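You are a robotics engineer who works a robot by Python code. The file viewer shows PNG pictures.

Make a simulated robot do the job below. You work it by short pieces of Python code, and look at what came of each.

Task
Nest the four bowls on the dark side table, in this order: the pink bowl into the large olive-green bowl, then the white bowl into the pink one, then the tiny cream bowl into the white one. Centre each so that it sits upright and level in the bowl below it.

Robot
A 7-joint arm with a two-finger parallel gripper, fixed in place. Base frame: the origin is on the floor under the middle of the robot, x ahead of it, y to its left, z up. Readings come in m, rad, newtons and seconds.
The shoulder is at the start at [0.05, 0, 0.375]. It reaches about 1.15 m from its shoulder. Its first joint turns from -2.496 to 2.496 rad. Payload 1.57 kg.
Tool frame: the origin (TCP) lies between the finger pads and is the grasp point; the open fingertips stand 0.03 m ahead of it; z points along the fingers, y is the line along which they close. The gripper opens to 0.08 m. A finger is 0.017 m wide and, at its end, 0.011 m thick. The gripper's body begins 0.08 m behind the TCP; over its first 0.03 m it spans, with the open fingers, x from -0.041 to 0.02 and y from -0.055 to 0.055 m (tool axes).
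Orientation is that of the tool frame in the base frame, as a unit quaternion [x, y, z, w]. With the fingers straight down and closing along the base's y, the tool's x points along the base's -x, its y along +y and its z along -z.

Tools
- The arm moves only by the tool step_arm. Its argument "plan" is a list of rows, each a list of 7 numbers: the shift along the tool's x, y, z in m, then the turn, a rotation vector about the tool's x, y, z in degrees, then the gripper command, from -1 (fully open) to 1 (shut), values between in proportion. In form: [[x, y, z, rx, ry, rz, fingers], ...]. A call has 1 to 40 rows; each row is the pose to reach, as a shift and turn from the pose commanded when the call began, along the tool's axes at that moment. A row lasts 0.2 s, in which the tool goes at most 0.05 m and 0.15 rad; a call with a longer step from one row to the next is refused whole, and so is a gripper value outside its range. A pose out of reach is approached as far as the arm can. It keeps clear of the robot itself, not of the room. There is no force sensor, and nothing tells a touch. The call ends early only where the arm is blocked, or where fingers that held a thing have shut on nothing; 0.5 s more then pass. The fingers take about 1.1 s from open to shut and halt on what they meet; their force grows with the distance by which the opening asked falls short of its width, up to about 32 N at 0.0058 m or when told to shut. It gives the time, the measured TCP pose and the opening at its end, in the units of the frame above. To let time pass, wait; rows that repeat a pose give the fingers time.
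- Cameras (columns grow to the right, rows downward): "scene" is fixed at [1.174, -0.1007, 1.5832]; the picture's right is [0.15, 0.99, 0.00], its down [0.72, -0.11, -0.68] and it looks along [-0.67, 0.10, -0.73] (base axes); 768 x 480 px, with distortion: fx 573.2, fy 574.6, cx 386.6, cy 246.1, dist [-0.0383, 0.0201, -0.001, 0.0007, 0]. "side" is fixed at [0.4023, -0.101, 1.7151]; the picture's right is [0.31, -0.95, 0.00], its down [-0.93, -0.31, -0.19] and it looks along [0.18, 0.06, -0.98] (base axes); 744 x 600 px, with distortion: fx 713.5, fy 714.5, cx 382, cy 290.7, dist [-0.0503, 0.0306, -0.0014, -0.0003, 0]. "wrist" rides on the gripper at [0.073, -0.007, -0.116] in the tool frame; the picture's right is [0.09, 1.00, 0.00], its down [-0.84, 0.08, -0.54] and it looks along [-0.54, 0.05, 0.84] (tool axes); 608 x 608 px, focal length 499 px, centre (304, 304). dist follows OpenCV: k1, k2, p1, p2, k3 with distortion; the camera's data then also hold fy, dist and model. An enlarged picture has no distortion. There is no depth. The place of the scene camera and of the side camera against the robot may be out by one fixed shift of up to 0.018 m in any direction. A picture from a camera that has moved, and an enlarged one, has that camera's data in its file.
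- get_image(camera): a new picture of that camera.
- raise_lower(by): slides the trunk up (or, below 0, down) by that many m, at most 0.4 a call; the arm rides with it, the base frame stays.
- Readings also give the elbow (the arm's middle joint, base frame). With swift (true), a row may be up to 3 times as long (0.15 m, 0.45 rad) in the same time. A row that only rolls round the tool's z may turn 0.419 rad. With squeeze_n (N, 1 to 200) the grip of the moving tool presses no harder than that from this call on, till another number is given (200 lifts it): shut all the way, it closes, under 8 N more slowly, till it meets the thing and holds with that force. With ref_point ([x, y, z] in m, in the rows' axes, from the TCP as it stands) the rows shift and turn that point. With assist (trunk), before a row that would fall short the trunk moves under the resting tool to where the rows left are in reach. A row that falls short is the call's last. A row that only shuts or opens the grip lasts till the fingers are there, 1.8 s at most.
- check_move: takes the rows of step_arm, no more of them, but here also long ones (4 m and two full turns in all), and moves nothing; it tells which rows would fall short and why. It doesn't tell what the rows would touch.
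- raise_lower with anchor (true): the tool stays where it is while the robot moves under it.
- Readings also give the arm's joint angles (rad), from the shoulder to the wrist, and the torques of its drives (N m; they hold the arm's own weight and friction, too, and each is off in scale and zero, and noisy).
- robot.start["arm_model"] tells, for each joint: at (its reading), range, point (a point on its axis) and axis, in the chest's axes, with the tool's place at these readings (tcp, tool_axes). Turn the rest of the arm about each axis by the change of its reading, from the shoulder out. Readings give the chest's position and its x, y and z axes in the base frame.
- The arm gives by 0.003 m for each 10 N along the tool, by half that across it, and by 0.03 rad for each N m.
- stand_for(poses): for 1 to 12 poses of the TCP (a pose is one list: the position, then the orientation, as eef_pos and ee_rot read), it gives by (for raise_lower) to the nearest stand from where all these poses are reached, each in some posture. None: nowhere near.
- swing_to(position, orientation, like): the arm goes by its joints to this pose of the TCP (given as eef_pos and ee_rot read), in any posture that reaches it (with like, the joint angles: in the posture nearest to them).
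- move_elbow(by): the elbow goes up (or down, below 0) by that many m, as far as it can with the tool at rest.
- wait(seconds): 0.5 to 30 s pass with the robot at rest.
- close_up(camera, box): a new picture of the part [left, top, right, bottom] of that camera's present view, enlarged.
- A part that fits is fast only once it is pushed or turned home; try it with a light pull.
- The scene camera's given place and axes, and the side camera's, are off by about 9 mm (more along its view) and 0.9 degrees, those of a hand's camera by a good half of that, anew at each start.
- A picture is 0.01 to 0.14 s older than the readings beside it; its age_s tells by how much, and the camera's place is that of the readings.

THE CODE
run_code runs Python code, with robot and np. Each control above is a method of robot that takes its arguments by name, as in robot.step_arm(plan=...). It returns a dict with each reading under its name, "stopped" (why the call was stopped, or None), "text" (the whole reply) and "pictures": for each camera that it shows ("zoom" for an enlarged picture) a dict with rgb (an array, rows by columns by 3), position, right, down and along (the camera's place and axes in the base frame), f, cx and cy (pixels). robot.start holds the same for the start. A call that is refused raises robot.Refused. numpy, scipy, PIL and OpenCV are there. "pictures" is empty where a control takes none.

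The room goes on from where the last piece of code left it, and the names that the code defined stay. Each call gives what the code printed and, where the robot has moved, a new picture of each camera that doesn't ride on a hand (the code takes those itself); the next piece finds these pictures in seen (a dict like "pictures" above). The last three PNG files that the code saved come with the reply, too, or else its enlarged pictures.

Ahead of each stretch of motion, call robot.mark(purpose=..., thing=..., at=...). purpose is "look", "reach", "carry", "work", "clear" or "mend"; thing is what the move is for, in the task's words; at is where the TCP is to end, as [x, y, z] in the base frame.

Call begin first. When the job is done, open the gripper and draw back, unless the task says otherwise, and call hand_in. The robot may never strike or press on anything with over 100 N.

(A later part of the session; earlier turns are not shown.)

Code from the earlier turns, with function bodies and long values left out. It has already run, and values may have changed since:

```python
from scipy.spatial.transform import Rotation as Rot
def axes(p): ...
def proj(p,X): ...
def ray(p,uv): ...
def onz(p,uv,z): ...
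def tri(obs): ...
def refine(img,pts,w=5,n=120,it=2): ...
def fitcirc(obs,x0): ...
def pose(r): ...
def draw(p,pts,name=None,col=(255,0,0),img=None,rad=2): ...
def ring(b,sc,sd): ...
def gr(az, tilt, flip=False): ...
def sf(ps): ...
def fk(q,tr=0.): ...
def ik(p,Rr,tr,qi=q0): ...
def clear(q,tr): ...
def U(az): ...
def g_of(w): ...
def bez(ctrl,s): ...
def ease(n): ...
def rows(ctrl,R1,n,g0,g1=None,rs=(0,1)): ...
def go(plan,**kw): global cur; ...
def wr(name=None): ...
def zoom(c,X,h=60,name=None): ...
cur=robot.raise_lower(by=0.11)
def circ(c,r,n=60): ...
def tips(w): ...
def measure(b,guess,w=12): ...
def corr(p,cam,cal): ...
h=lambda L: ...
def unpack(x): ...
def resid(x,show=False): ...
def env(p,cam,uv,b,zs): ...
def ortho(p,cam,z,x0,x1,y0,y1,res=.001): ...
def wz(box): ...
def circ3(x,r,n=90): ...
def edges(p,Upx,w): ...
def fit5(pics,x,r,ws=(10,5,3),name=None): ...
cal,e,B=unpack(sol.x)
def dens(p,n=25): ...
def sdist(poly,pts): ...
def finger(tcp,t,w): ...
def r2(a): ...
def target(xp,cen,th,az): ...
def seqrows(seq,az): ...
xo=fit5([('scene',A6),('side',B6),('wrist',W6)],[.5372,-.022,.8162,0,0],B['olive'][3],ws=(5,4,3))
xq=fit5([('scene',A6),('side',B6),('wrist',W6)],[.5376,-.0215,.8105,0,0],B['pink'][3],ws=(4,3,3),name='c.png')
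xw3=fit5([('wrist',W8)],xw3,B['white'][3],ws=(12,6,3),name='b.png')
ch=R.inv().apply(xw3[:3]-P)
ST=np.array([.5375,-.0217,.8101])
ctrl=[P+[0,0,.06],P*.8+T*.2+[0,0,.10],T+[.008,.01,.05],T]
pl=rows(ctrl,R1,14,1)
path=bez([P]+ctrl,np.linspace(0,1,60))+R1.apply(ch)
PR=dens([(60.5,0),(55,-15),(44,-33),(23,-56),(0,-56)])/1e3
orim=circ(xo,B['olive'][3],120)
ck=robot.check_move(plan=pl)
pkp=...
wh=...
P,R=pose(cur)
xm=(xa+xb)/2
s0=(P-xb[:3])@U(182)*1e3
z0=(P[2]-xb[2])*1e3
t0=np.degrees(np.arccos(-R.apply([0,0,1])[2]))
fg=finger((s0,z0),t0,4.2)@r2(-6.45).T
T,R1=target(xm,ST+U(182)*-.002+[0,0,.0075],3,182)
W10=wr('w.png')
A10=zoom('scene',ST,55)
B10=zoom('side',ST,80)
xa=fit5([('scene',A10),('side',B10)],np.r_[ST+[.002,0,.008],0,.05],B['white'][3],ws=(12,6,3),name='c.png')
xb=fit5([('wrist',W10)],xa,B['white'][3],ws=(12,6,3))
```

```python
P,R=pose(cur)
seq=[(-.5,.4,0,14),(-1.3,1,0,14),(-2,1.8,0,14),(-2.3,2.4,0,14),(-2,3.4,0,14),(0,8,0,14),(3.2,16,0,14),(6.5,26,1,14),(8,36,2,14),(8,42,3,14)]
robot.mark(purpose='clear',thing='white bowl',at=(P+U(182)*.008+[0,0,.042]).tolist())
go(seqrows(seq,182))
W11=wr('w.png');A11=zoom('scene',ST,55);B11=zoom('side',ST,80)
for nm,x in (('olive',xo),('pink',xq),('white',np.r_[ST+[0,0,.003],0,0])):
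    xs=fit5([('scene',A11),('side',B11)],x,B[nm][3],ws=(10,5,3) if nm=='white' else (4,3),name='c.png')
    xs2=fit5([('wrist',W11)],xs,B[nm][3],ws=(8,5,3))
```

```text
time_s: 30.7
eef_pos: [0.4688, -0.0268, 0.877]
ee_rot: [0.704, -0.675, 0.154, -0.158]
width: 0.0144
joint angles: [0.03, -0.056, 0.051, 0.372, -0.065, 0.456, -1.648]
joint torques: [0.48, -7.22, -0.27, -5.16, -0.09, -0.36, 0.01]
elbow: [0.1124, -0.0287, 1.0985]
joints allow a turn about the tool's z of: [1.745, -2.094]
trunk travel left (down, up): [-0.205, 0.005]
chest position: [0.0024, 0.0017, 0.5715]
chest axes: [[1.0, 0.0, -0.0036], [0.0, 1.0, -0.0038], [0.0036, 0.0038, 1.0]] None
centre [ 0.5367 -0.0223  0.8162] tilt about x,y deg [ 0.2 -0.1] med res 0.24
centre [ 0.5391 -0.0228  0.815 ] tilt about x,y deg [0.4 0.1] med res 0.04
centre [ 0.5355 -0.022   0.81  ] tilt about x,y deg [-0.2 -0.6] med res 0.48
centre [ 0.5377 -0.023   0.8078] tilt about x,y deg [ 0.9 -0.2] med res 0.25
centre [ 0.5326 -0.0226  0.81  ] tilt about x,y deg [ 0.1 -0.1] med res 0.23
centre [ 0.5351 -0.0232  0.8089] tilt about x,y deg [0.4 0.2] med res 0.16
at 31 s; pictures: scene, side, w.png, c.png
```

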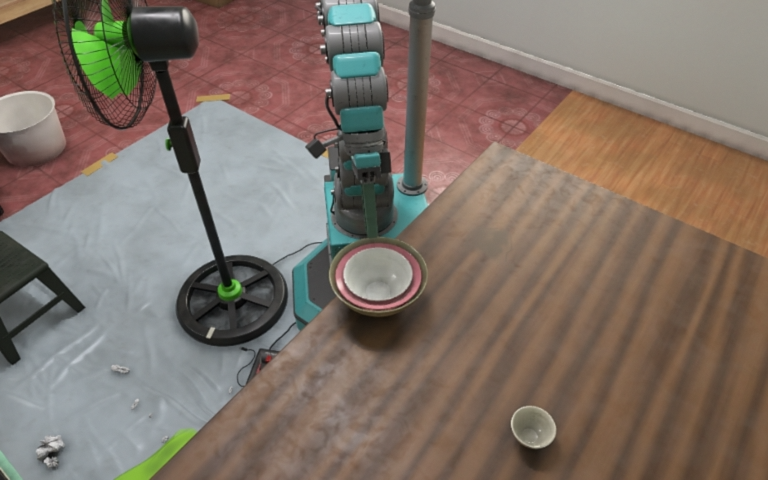

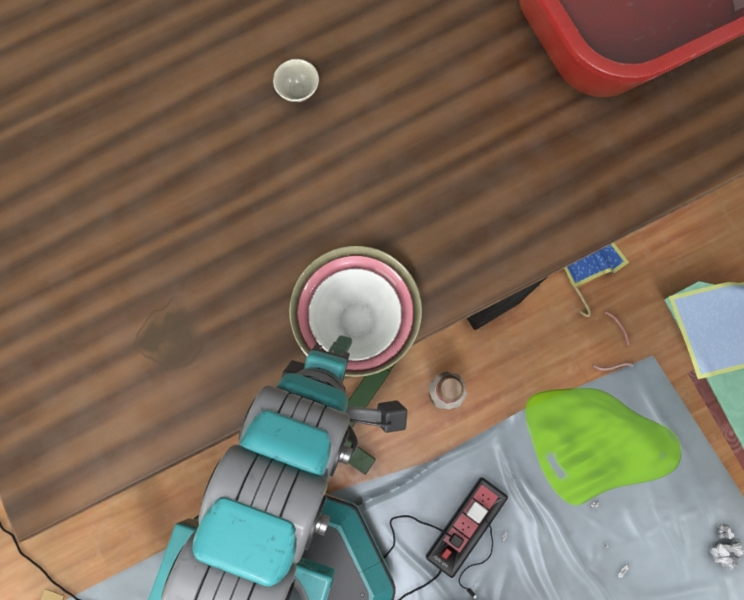

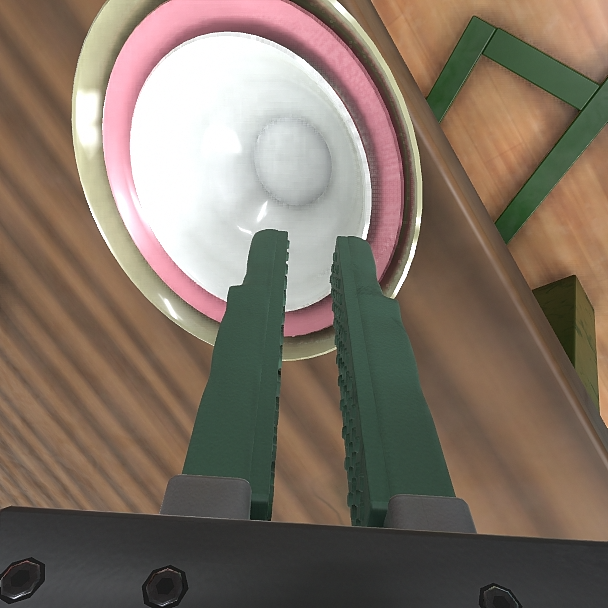

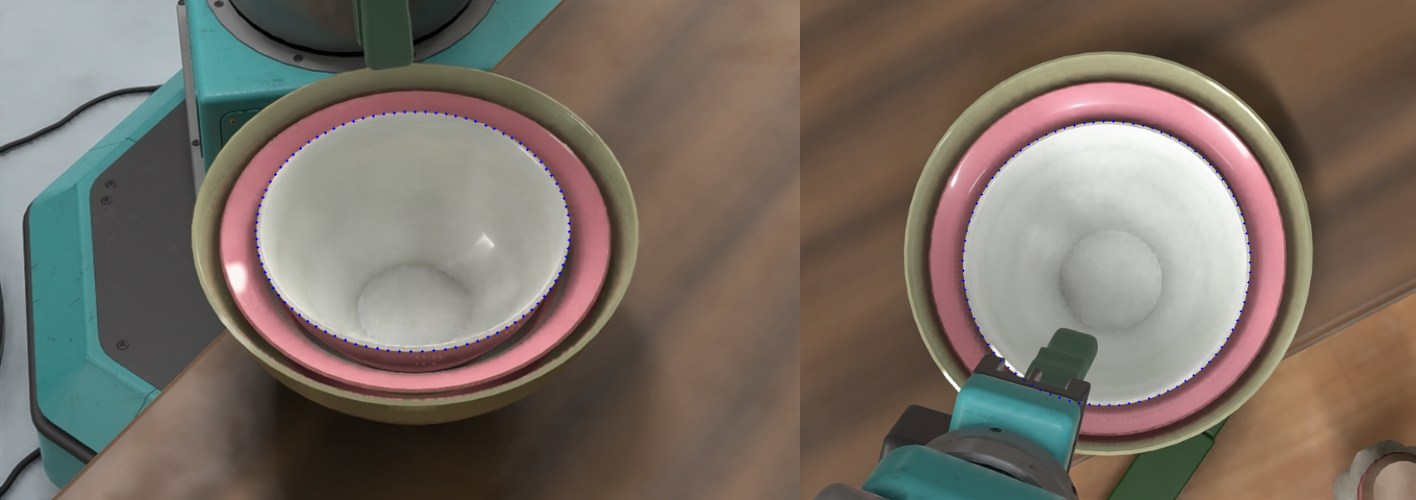

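```python
XW=xs.copy();XWw=xs2.copy()
Ac=zoom('scene',B['cream'][:3],42);Bc=zoom('side',B['cream'][:3],50)
xc=fit5([('scene',Ac),('side',Bc)],np.r_[B['cream'][:3],0,0],B['cream'][3],ws=(8,4,3))
azc=192;P,R=pose(cur)
for tl in (34,36,38,40):
    Rc_=gr(azc,tl);dz=Rc_.apply([0,0,1.]);Gc=xc[:3]+U(azc)*.0304+[0,0,-.006]-dz*.0235;pre=Gc-dz*.035
    pl=rows([P*.55+pre*.45+[0,0,.035],pre-dz*.04,pre],Rc_,12,g_of(.014),g_of(.024))
    pl2=pl+rows([Gc+[.003,0,0]],Rc_,1,g_of(.024))
    q,er=ik(Gc,Rc_,.109,np.array(cur['joint angles']))
    print(tl,robot.check_move(plan=pl2)['text'],q.round(2),round(er,4),round(clear(q,.109),3))
```

```text
centre [0.8323 0.1712 0.7804] tilt about x,y deg [-0.   0.1] med res 0.23
34 every row is in reach [-0.22  0.33  0.   -0.08 -0.01  0.63 -1.57] 0.005 0.088
36 every row is in reach [-0.16  0.31 -0.03 -0.04  0.03  0.59 -1.54] 0.0 0.104
38 every row is in reach [-0.14  0.29 -0.05  0.01  0.05  0.53 -1.53] 0.0 0.122
40 every row is in reach [-0.14  0.27 -0.05  0.04  0.05  0.49 -1.53] 0.0 0.133
at 31 s; pictures: scene, side, 254_zoom.png, 255_zoom.png
```

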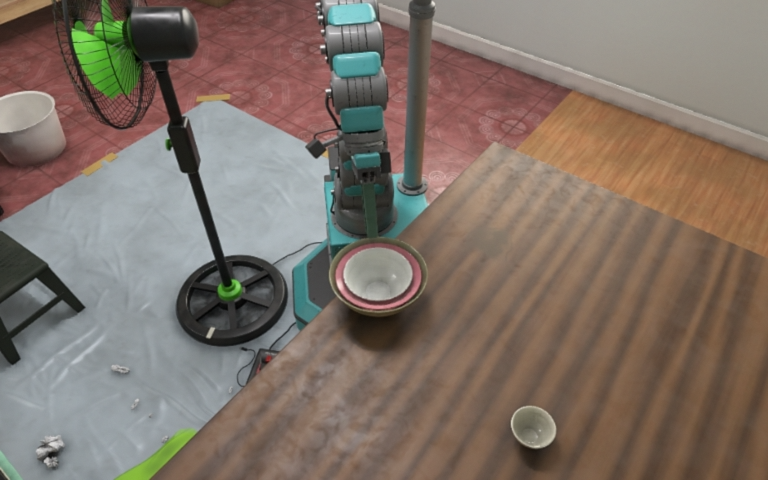

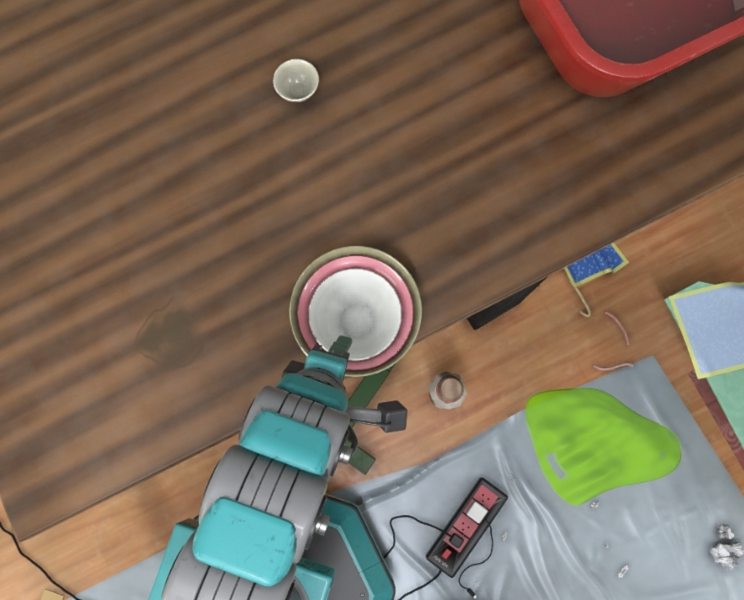

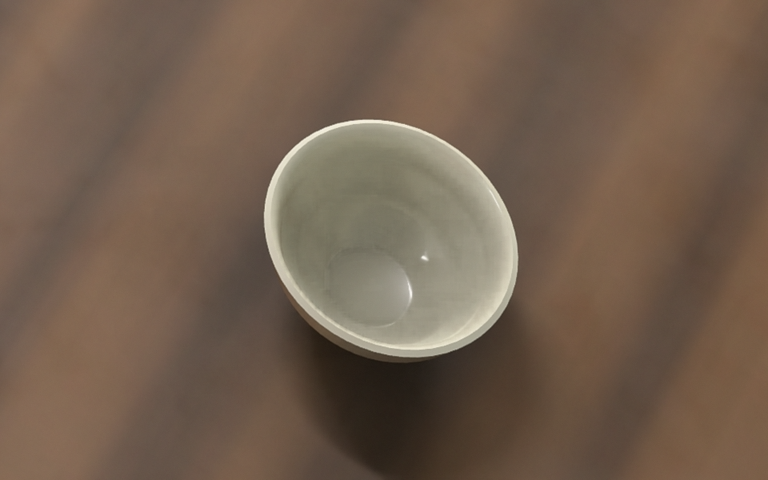

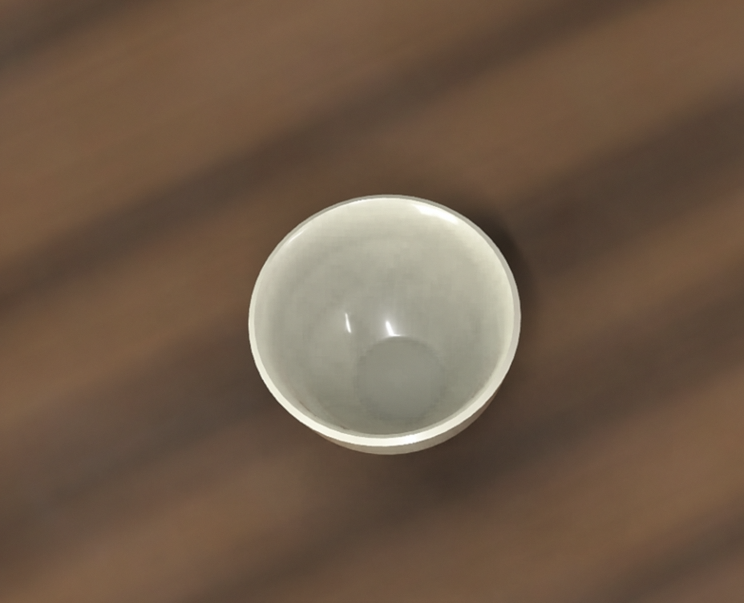

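```python
Rc_=gr(azc,39);dz=Rc_.apply([0,0,1.]);Gc=xc[:3]+U(azc)*.0304+[0,0,-.006]-dz*.0235;pre=Gc-dz*.035
pl=rows([P*.55+pre*.45+[0,0,.04],pre-dz*.04,pre],Rc_,13,g_of(.014),g_of(.024))
robot.mark(purpose='reach',thing='tiny cream bowl',at=Gc.tolist())
go(pl);print(pre,clear(np.array(cur['joint angles']),.109))
W12=wr('w.png');A12=zoom('scene',xc[:3],50);B12=zoom('side',xc[:3],60)
xc1=fit5([('scene',A12),('side',B12)],xc,B['cream'][3],ws=(8,4,3),name='c.png')
xc2=fit5([('wrist',W12)],xc,B['cream'][3],ws=(14,8,5,3),name='b.png')
```

```text
time_s: 34.0
eef_pos: [0.7691, 0.1569, 0.824]
ee_rot: [0.731, -0.593, 0.211, -0.263]
width: 0.0243
joint angles: [-0.176, 0.183, -0.019, 0.206, 0.045, 0.356, -1.576]
joint torques: [0.38, -18.46, 0.53, -4.92, -0.23, -0.62, 0.04]
elbow: [0.366, 0.0692, 1.0104]
joints allow a turn about the tool's z of: [4.538, -1.396]
trunk travel left (down, up): [-0.205, 0.005]
chest position: [0.0031, 0.002, 0.5715]
chest axes: [[1.0, 0.0, -0.0048], [0.0, 1.0, -0.0045], [0.0048, 0.0045, 1.0]] None
[0.76651549 0.15719513 0.81990679] 0.19074898482543587
centre [0.8322 0.1711 0.7805] tilt about x,y deg [0.1 0.2] med res 0.24
centre [0.8331 0.1672 0.7814] tilt about x,y deg [0.3 0.1] med res 0.22
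at 34 s; pictures: scene, side, w.png, c.png, b.png
```

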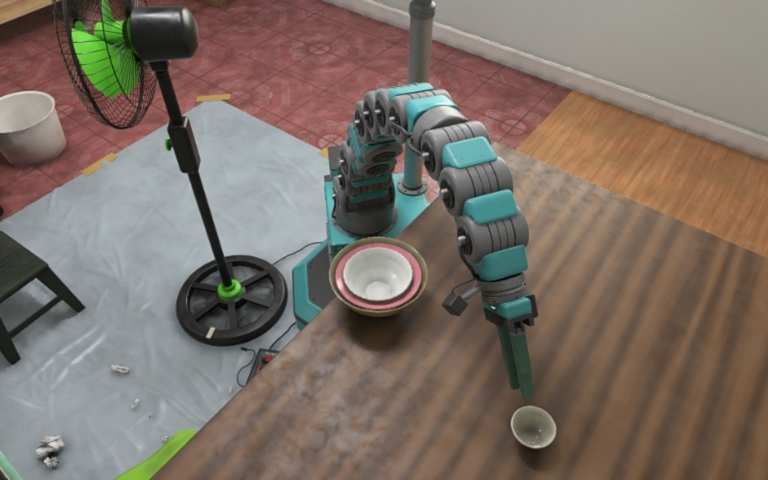

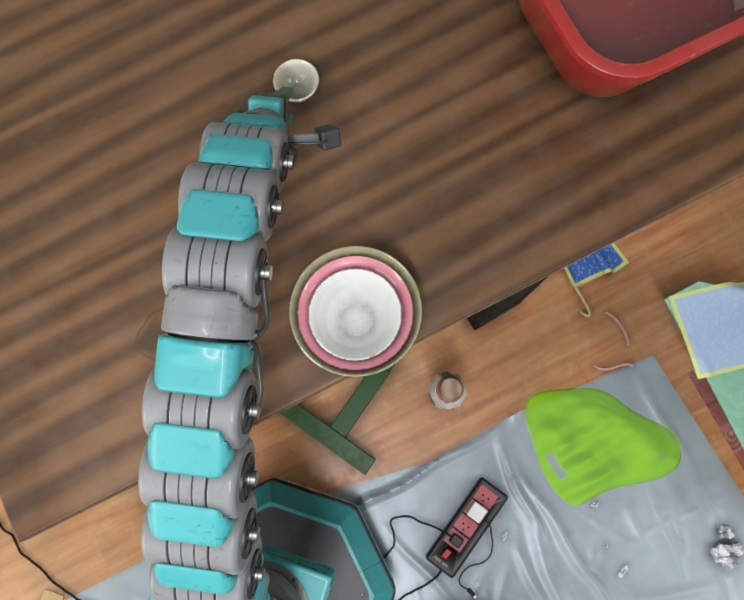

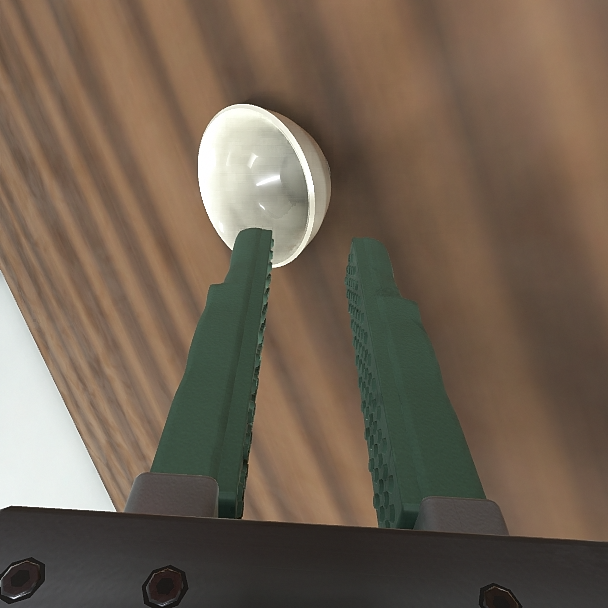

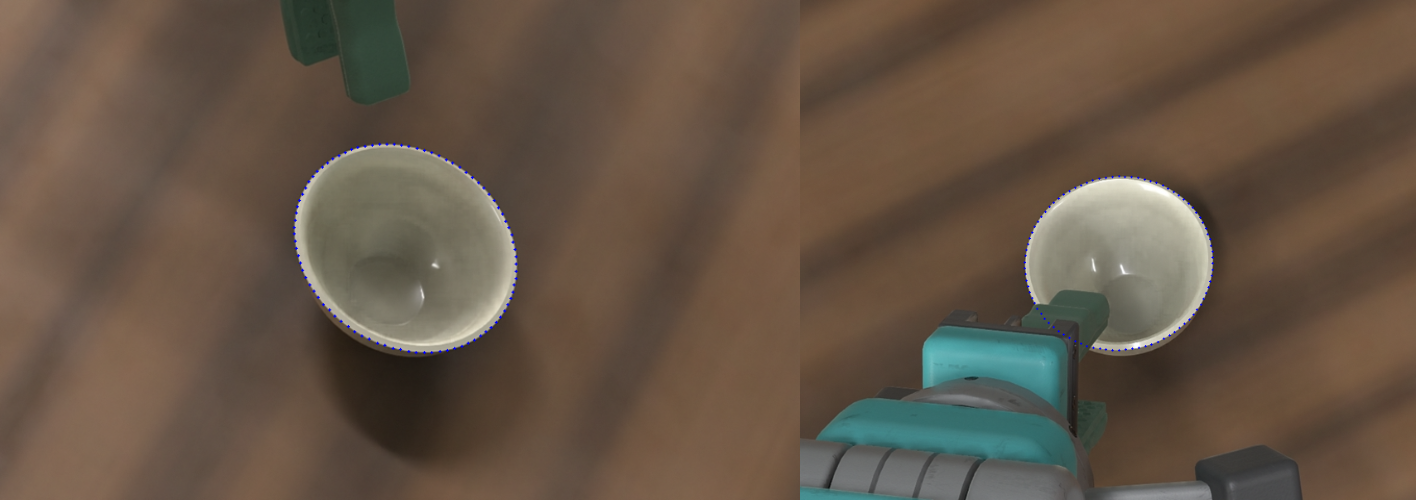

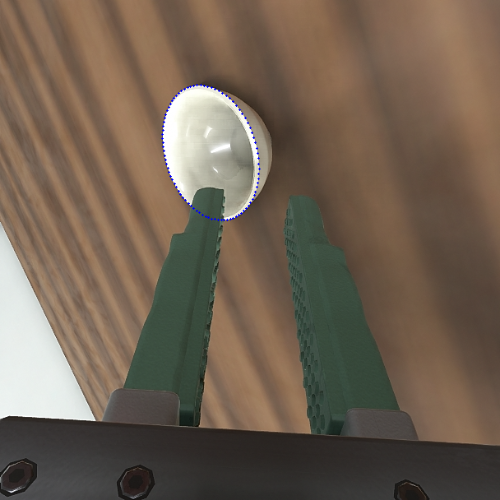

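```python
cc=np.array([.8328,.1678,.781]);Gc=cc+U(azc)*.0300+[0,0,-.006]-dz*.0230
pl=rows([Gc],Rc_,5,g_of(.024));pl.append(pl[-1][:6]+[1.])
go(pl,squeeze_n=15);print(Gc,clear(np.array(cur['joint angles']),.109))
W13=wr('w.png');A13=zoom('scene',xc[:3],50);B13=zoom('side',xc[:3],60)
xc3=fit5([('scene',A13),('side',B13)],np.r_[xc1[:3]+[-.002,0,.008],.05,-.25],B['cream'][3],ws=(25,15,8,4,3),name='c.png')
```

```text
time_s: 36.8
eef_pos: [0.7889, 0.1578, 0.7914]
ee_rot: [0.733, -0.592, 0.211, -0.259]
width: 0.0036
joint angles: [-0.175, 0.202, -0.021, 0.206, 0.042, 0.339, -1.58]
joint torques: [0.81, -19.73, 0.88, -7.26, -0.15, -0.83, 0.06]
elbow: [0.39, 0.0765, 0.9929]
joints allow a turn about the tool's z of: [4.538, -1.396]
trunk travel left (down, up): [-0.205, 0.005]
chest position: [0.0027, 0.0026, 0.5717]
chest axes: [[1.0, 0.0, -0.0049], [0.0, 1.0, -0.0045], [0.0049, 0.0045, 1.0]] None
[0.7892975  0.15855326 0.79287436] 0.17302020785508387
centre [0.8265 0.1713 0.7858] tilt about x,y deg [  1.2 -17.2] med res 0.24
at 37 s; pictures: scene, side, w.png, c.png
```

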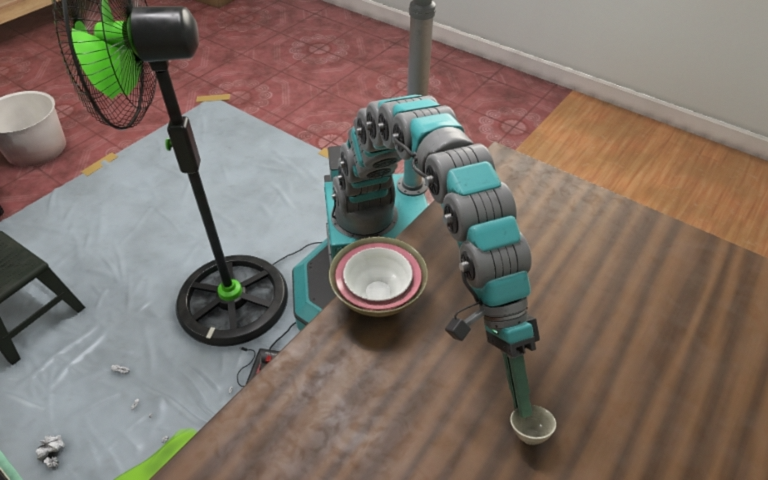

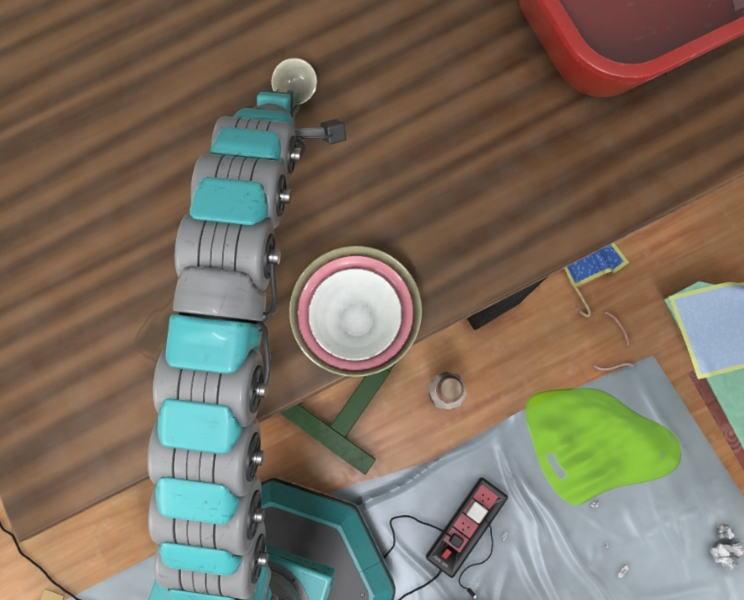

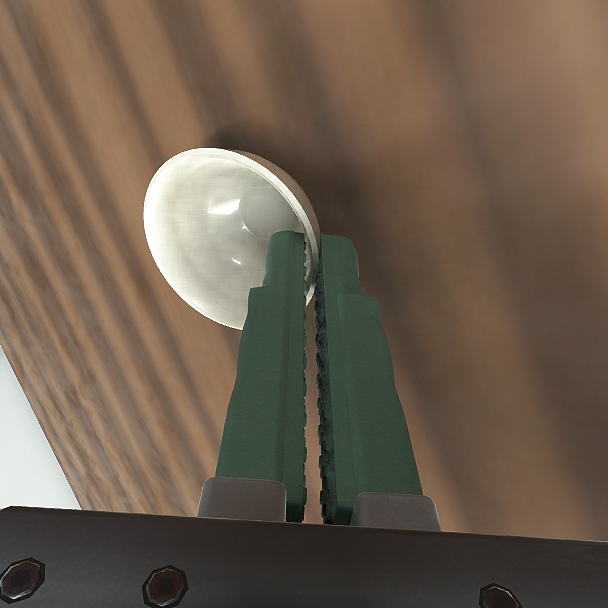

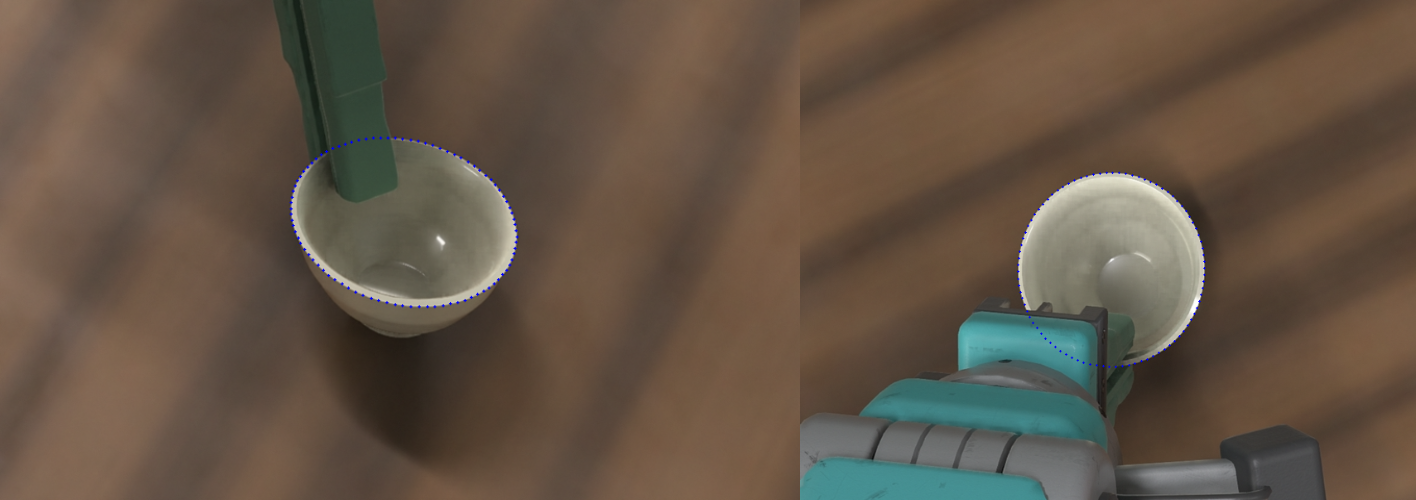

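```python
xc4=fit5([('wrist',W13)],xc3+[.001,-.004,.001,0,0],B['cream'][3],ws=(14,8,5,3))
P,R=pose(cur)
D=Rot.from_euler('z',-9,degrees=True)*Rot.from_rotvec([xc4[3],xc4[4],0]).inv()
R1=D*R;T=np.r_[XWw[:2],.845]+D.apply(P-xc4[:3]);print(R1.apply([0,0,1]),T)
ctrl=[P+[-.012,-.003,.05],P*.55+T*.45+[0,0,.085],T+[.02,.012,.055],T]
pl=rows(ctrl,R1,16,1,rs=(.12,.85))
cen=np.array([P+R.apply(r[:3])+(R*Rot.from_rotvec(r[3:6],degrees=True)).apply(R.inv().apply(xc4[:3]-P)) for r in pl])
print(np.c_[np.linalg.norm(cen[:,:2]-XW[:2],axis=1),cen[:,2]-.036].round(3).tolist())
ck=robot.check_move(plan=pl);print(ck['text'])
if 'every row' in ck['text']:
    robot.mark(purpose='carry',thing='tiny cream bowl',at=T.tolist())
    go(pl);print(T)
    Xo=ST+[0,0,.01]
    W14=wr('w.png');A14=zoom('scene',Xo,50);B14=zoom('side',Xo,72)
    xa=fit5([('scene',A14),('side',B14)],np.r_[XW[:2],.845,0,0],B['cream'][3],ws=(20,10,5,3),name='c.png')
    xb=fit5([('wrist',W14)],xa+[.0025,0,0,0,0],B['cream'][3],ws=(10,6,3),name='b.png')
    XW=fit5([('scene',A14),('side',B14)],XW,B['white'][3],ws=(4,3));XWw=fit5([('wrist',W14)],XWw,B['white'][3],ws=(6,4,3))
```

```text
centre [0.8259 0.1673 0.7863] tilt about x,y deg [  1.5 -17.1] med res 0.19
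[ 0.37333501  0.05033631 -0.92632998] [ 0.50017129 -0.0270361   0.8609362 ]
[[0.347, 0.759], [0.339, 0.773], [0.326, 0.789], [0.306, 0.804], [0.281, 0.818], [0.251, 0.829], [0.22, 0.839], [0.186, 0.847], [0.152, 0.852], [0.118, 0.855], [0.086, 0.855], [0.057, 0.851], [0.033, 0.842], [0.016, 0.83], [0.006, 0.818], [0.003, 0.809]]
every row is in reach
time_s: 40.3
eef_pos: [0.4988, -0.0259, 0.8619]
ee_rot: [0.707, -0.68, 0.118, -0.153]
width: 0.0039
joint angles: [0.019, -0.017, 0.066, 0.349, -0.061, 0.471, -1.649]
joint torques: [0.91, -9.94, -0.79, -6.34, -0.04, -0.85, 0.08]
elbow: [0.1591, -0.0376, 1.0921]
joints allow a turn about the tool's z of: [5.236, -1.745]
trunk travel left (down, up): [-0.205, 0.005]
chest position: [0.0028, 0.0012, 0.5722]
chest axes: [[1.0, 0.0, -0.0038], [0.0, 1.0, -0.0038], [0.0038, 0.0038, 1.0]] None
[ 0.50017129 -0.0270361   0.8609362 ]
centre [ 0.5319 -0.0227  0.8444] tilt about x,y deg [-1.2 -4.4] med res 0.81
centre [ 0.536  -0.0234  0.8471] tilt about x,y deg [-3.6 -3.7] med res 0.77
centre [ 0.5326 -0.0227  0.81  ] tilt about x,y deg [0.1 0. ] med res 0.27
centre [ 0.5338 -0.0222  0.8095] tilt about x,y deg [0.9 0.1] med res 0.24
at 40 s; pictures: scene, side, w.png, c.png, b.png
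```

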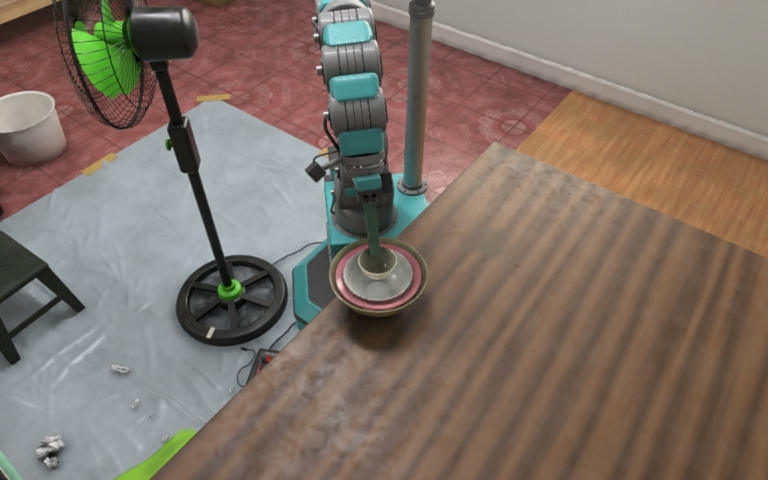

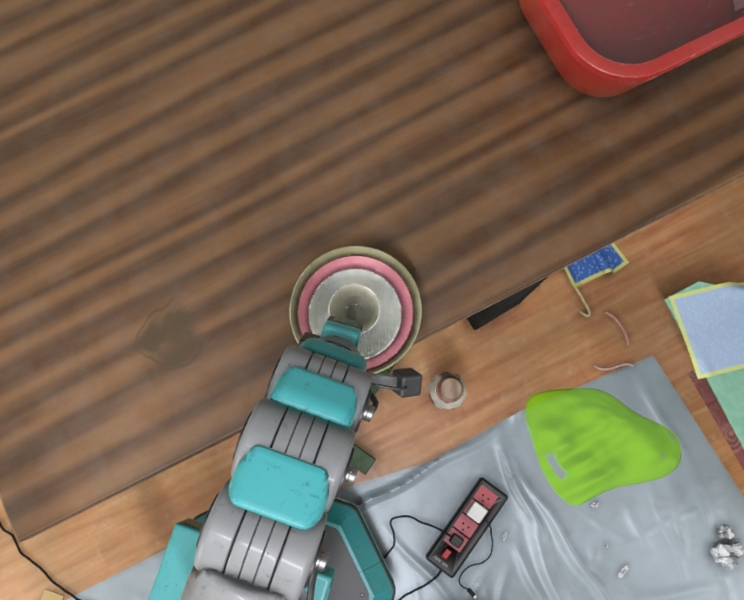

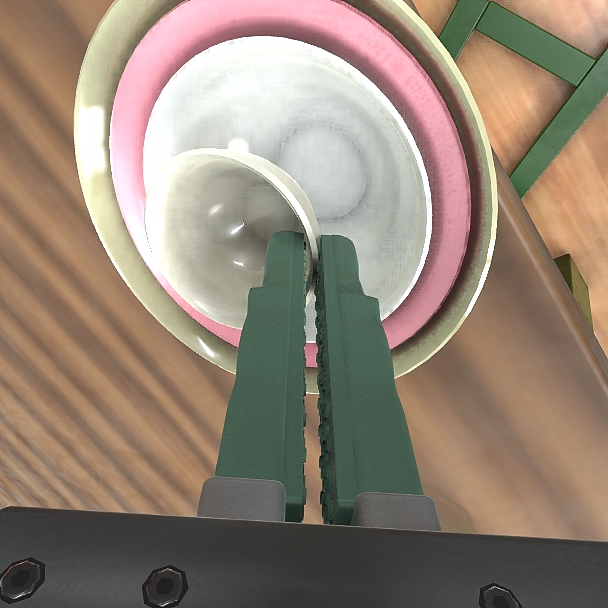

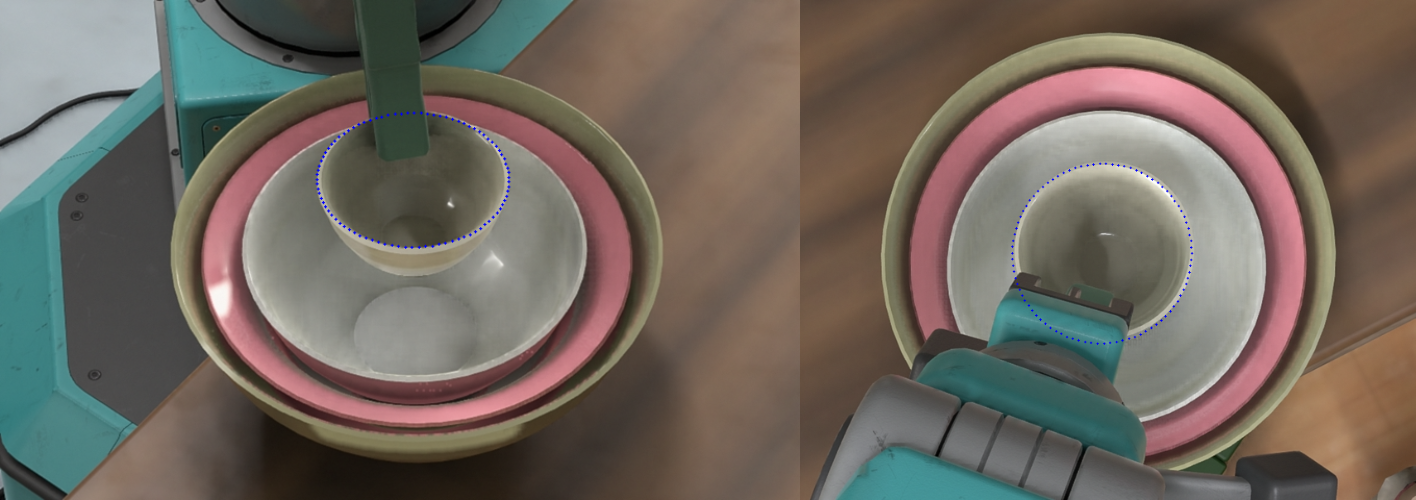

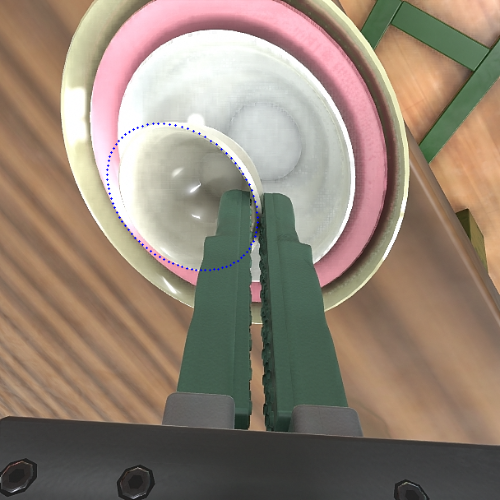

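```python
def carried(x,pose0):
    P,R=pose(cur);D=R*pose0[1].inv();n=(D*Rot.from_rotvec([x[3],x[4],0])).apply([0,0,1])
    return np.r_[P+D.apply(x[:3]-pose0[0]),-n[1],n[0]]
xk=carried(xc4,W13['pose']);print(xk.round(4))
xb=fit5([('wrist',W14)],xk,B['cream'][3],ws=(3,2))
xa=fit5([('scene',A14),('side',B14)],xk-[.0012,0,0,0,0],B['cream'][3],ws=(4,3))
xm=xk+[0,0,0,0,.01]
T,R1=target(xm,np.array([.5352,-.0224,.7942]),0,184)
print(T,R1.apply([0,0,1]))
robot.mark(purpose='carry',thing='tiny cream bowl',at=T.tolist())
go(rows([T],R1,6,1))
W15=wr('w.png');A15=zoom('scene',ST,50,'a.png');B15=zoom('side',ST,72,'b.png')
xk=carried(xc4,W13['pose']);print(xk.round(4))
xb=fit5([('wrist',W15)],xk,B['cream'][3],ws=(3,2))
xa=fit5([('scene',A15),('side',B15)],xk-[.0012,0,0,0,0],B['cream'][3],ws=(4,3))
```

```text
[ 0.5337 -0.022   0.8461  0.0069 -0.0018]
centre [ 0.5324 -0.0226  0.849 ] tilt about x,y deg [1.5 3.6] med res 0.41
centre [ 0.5319 -0.0226  0.8446] tilt about x,y deg [-1.  -4.2] med res 0.86
[ 0.50012113 -0.02617976  0.80978619] [ 0.38269396  0.0494796  -0.92254924]
time_s: 41.8
eef_pos: [0.4996, -0.0269, 0.8111]
ee_rot: [0.708, -0.679, 0.124, -0.15]
width: 0.0039
joint angles: [0.031, -0.028, 0.07, 0.405, -0.079, 0.407, -1.646]
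joint torques: [-0.21, -7.62, -0.37, -1.91, 0.19, 0.07, 0.01]
elbow: [0.1608, -0.0389, 1.0819]
joints allow a turn about the tool's z of: [5.411, -1.92]
trunk travel left (down, up): [-0.205, 0.005]
chest position: [0.0027, 0.0012, 0.5722]
chest axes: [[1.0, 0.0, -0.0037], [0.0, 1.0, -0.0038], [0.0037, 0.0038, 1.0]] None
[ 0.5346 -0.0232  0.7954 -0.006  -0.0062]
centre [ 0.5351 -0.0238  0.7958] tilt about x,y deg [-2.6 -2.3] med res 0.39
centre [ 0.5336 -0.0236  0.7945] tilt about x,y deg [-0.8 -0.6] med res 0.3
at 42 s; pictures: scene, side, w.png, a.png, b.png
```

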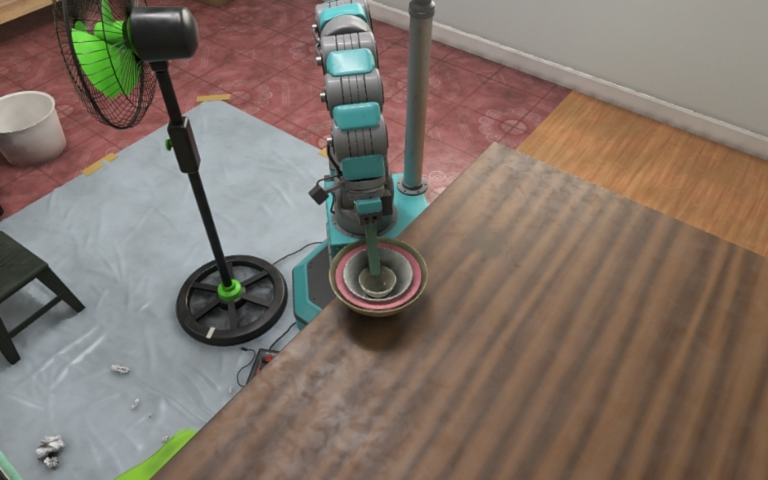

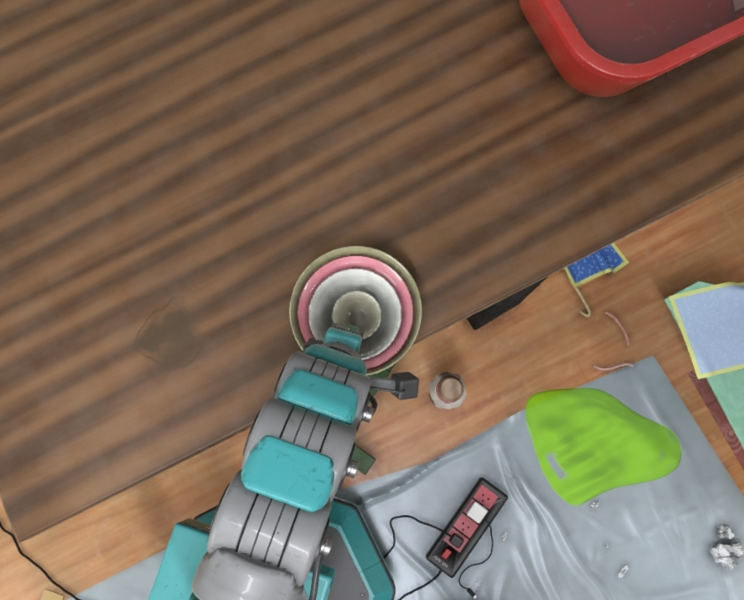

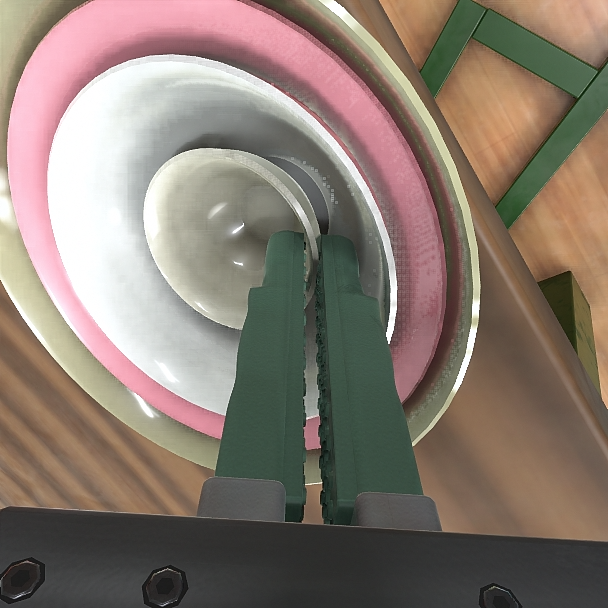

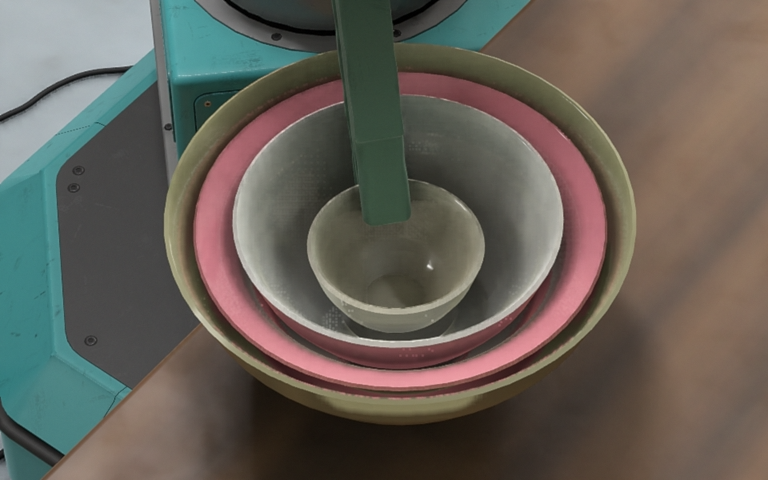

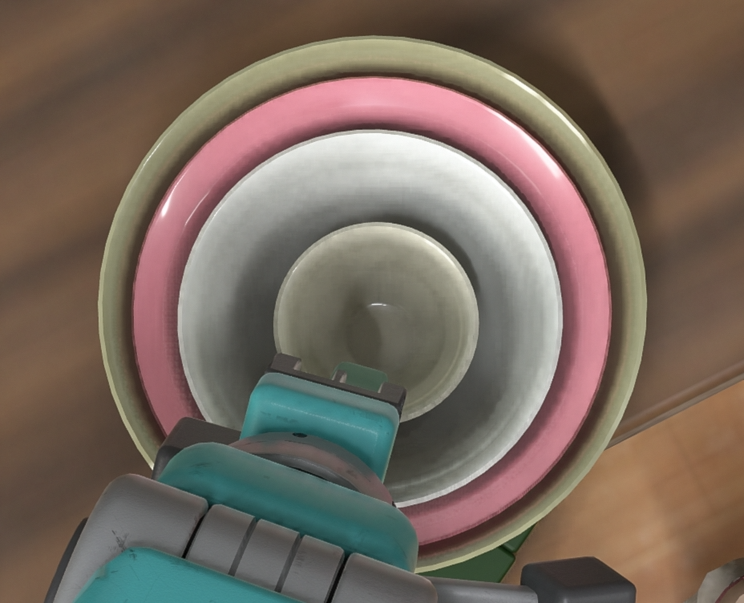

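```python
P,R=pose(cur)
seq=[(-.3,0,0,13),(-.8,.2,0,13),(-1.5,.5,0,13),(-1.7,.9,0,13),(-1.3,2,0,13),(.8,7,0,13),(4.4,15,0,13),(9.5,27,1,13),(15,42,2,13),(22,60,4,20),(31,78,6,40),(42,94,8,60),(54,107,10,80),(64,116,12,80),(71,121,13,80),(74,123,13.5,80)]
pl=seqrows(seq,186);ck=robot.check_move(plan=pl);print(ck['text'])
if 'every row' in ck['text']:
    robot.mark(purpose='clear',thing='tiny cream bowl',at=(P+U(186)*.074+[0,0,.123]).tolist())
    go(pl)
    A16=zoom('scene',ST,50,'a.png');B16=zoom('side',ST,72,'b.png')
    for nm,x in (('olive',[.5367,-.0223,.8162,0,0]),('pink',[.5355,-.022,.81,0,0]),('white',XW),('cream',np.r_[xa[:3],0,0])):
        print(nm,end=' ');fit5([('scene',A16),('side',B16)],x,B[nm][3],ws=(7,4,3),name='c.png')
```

```text
every row is in reach
time_s: 45.9
eef_pos: [0.4259, -0.035, 0.9333]
ee_rot: [0.685, -0.66, 0.197, -0.238]
width: 0.0799
joint angles: [0.056, -0.115, 0.094, 0.387, -0.082, 0.438, -1.662]
joint torques: [0.85, -4.43, -1.25, -4.66, 0.13, -0.37, 0.03]
elbow: [0.0362, -0.0441, 1.0968]
joints allow a turn about the tool's z of: [0.873, -2.094]
trunk travel left (down, up): [-0.205, 0.005]
chest position: [0.0025, 0.0011, 0.5726]
chest axes: [[1.0, 0.0, -0.0033], [0.0, 1.0, -0.0036], [0.0033, 0.0036, 1.0]] None
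olive centre [ 0.5367 -0.0223  0.8161] tilt about x,y deg [ 0.1 -0.1] med res 0.25
pink centre [ 0.5348 -0.0221  0.8092] tilt about x,y deg [ 0.1 -0.6] med res 0.45
white centre [ 0.5324 -0.0226  0.81  ] tilt about x,y deg [ 0.1 -0.1] med res 0.25
cream centre [ 0.5341 -0.0241  0.7943] tilt about x,y deg [ 0.1 -0.2] med res 0.26
at 46 s; pictures: scene, side, a.png, b.png, c.png
```

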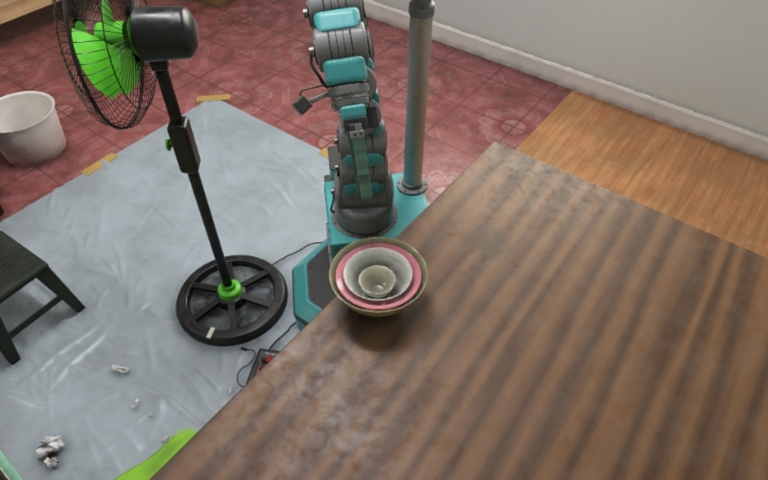

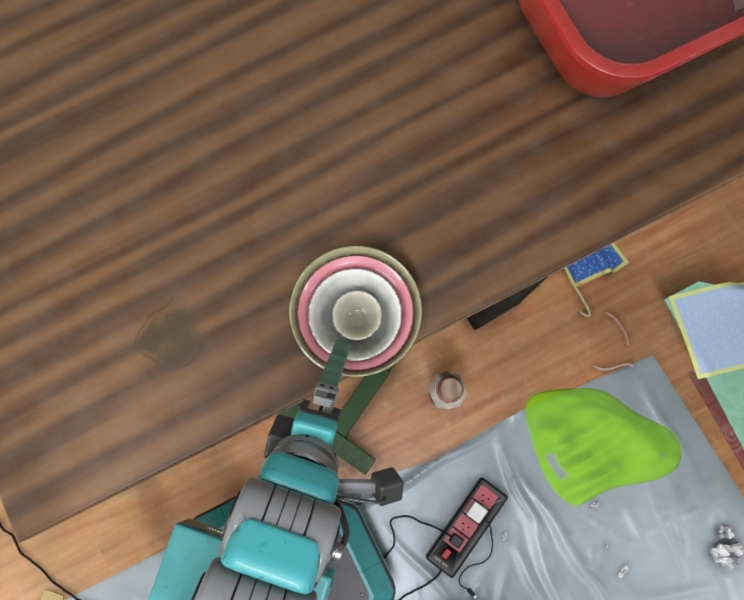

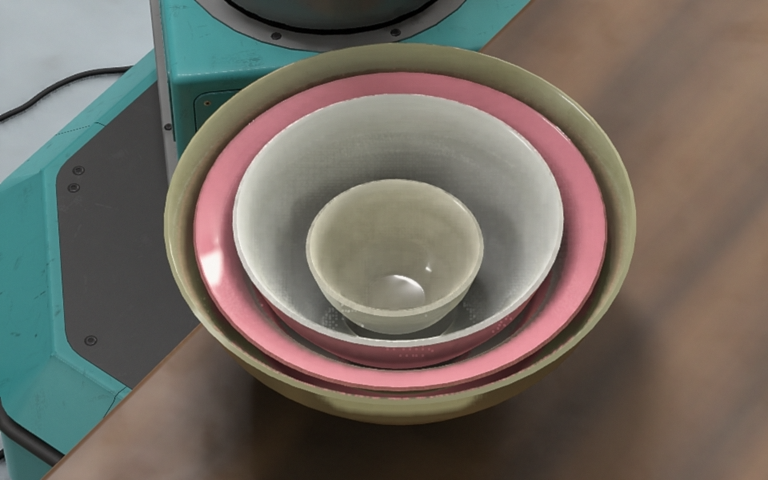

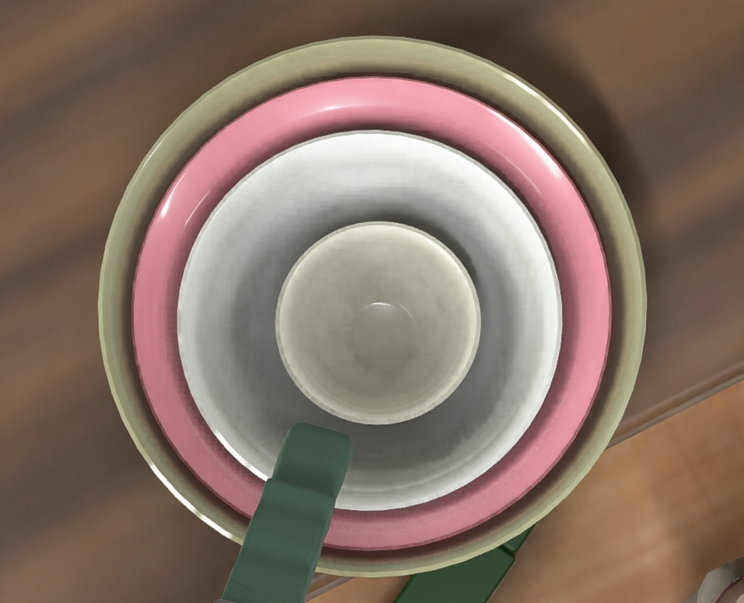

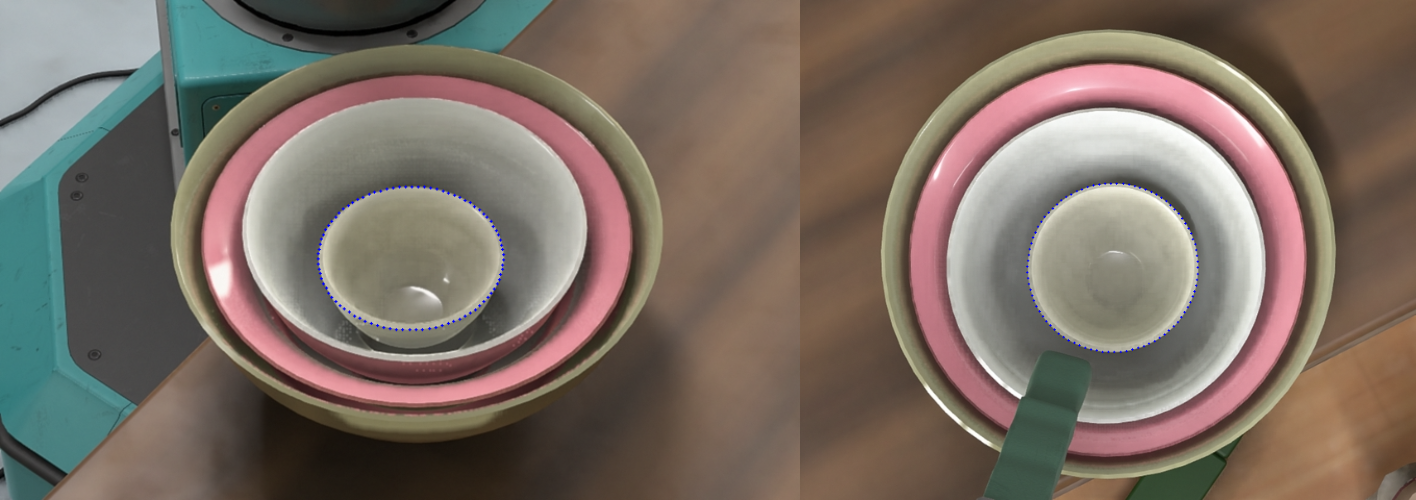

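Request:
hand_in()

```text
Handed in.
```

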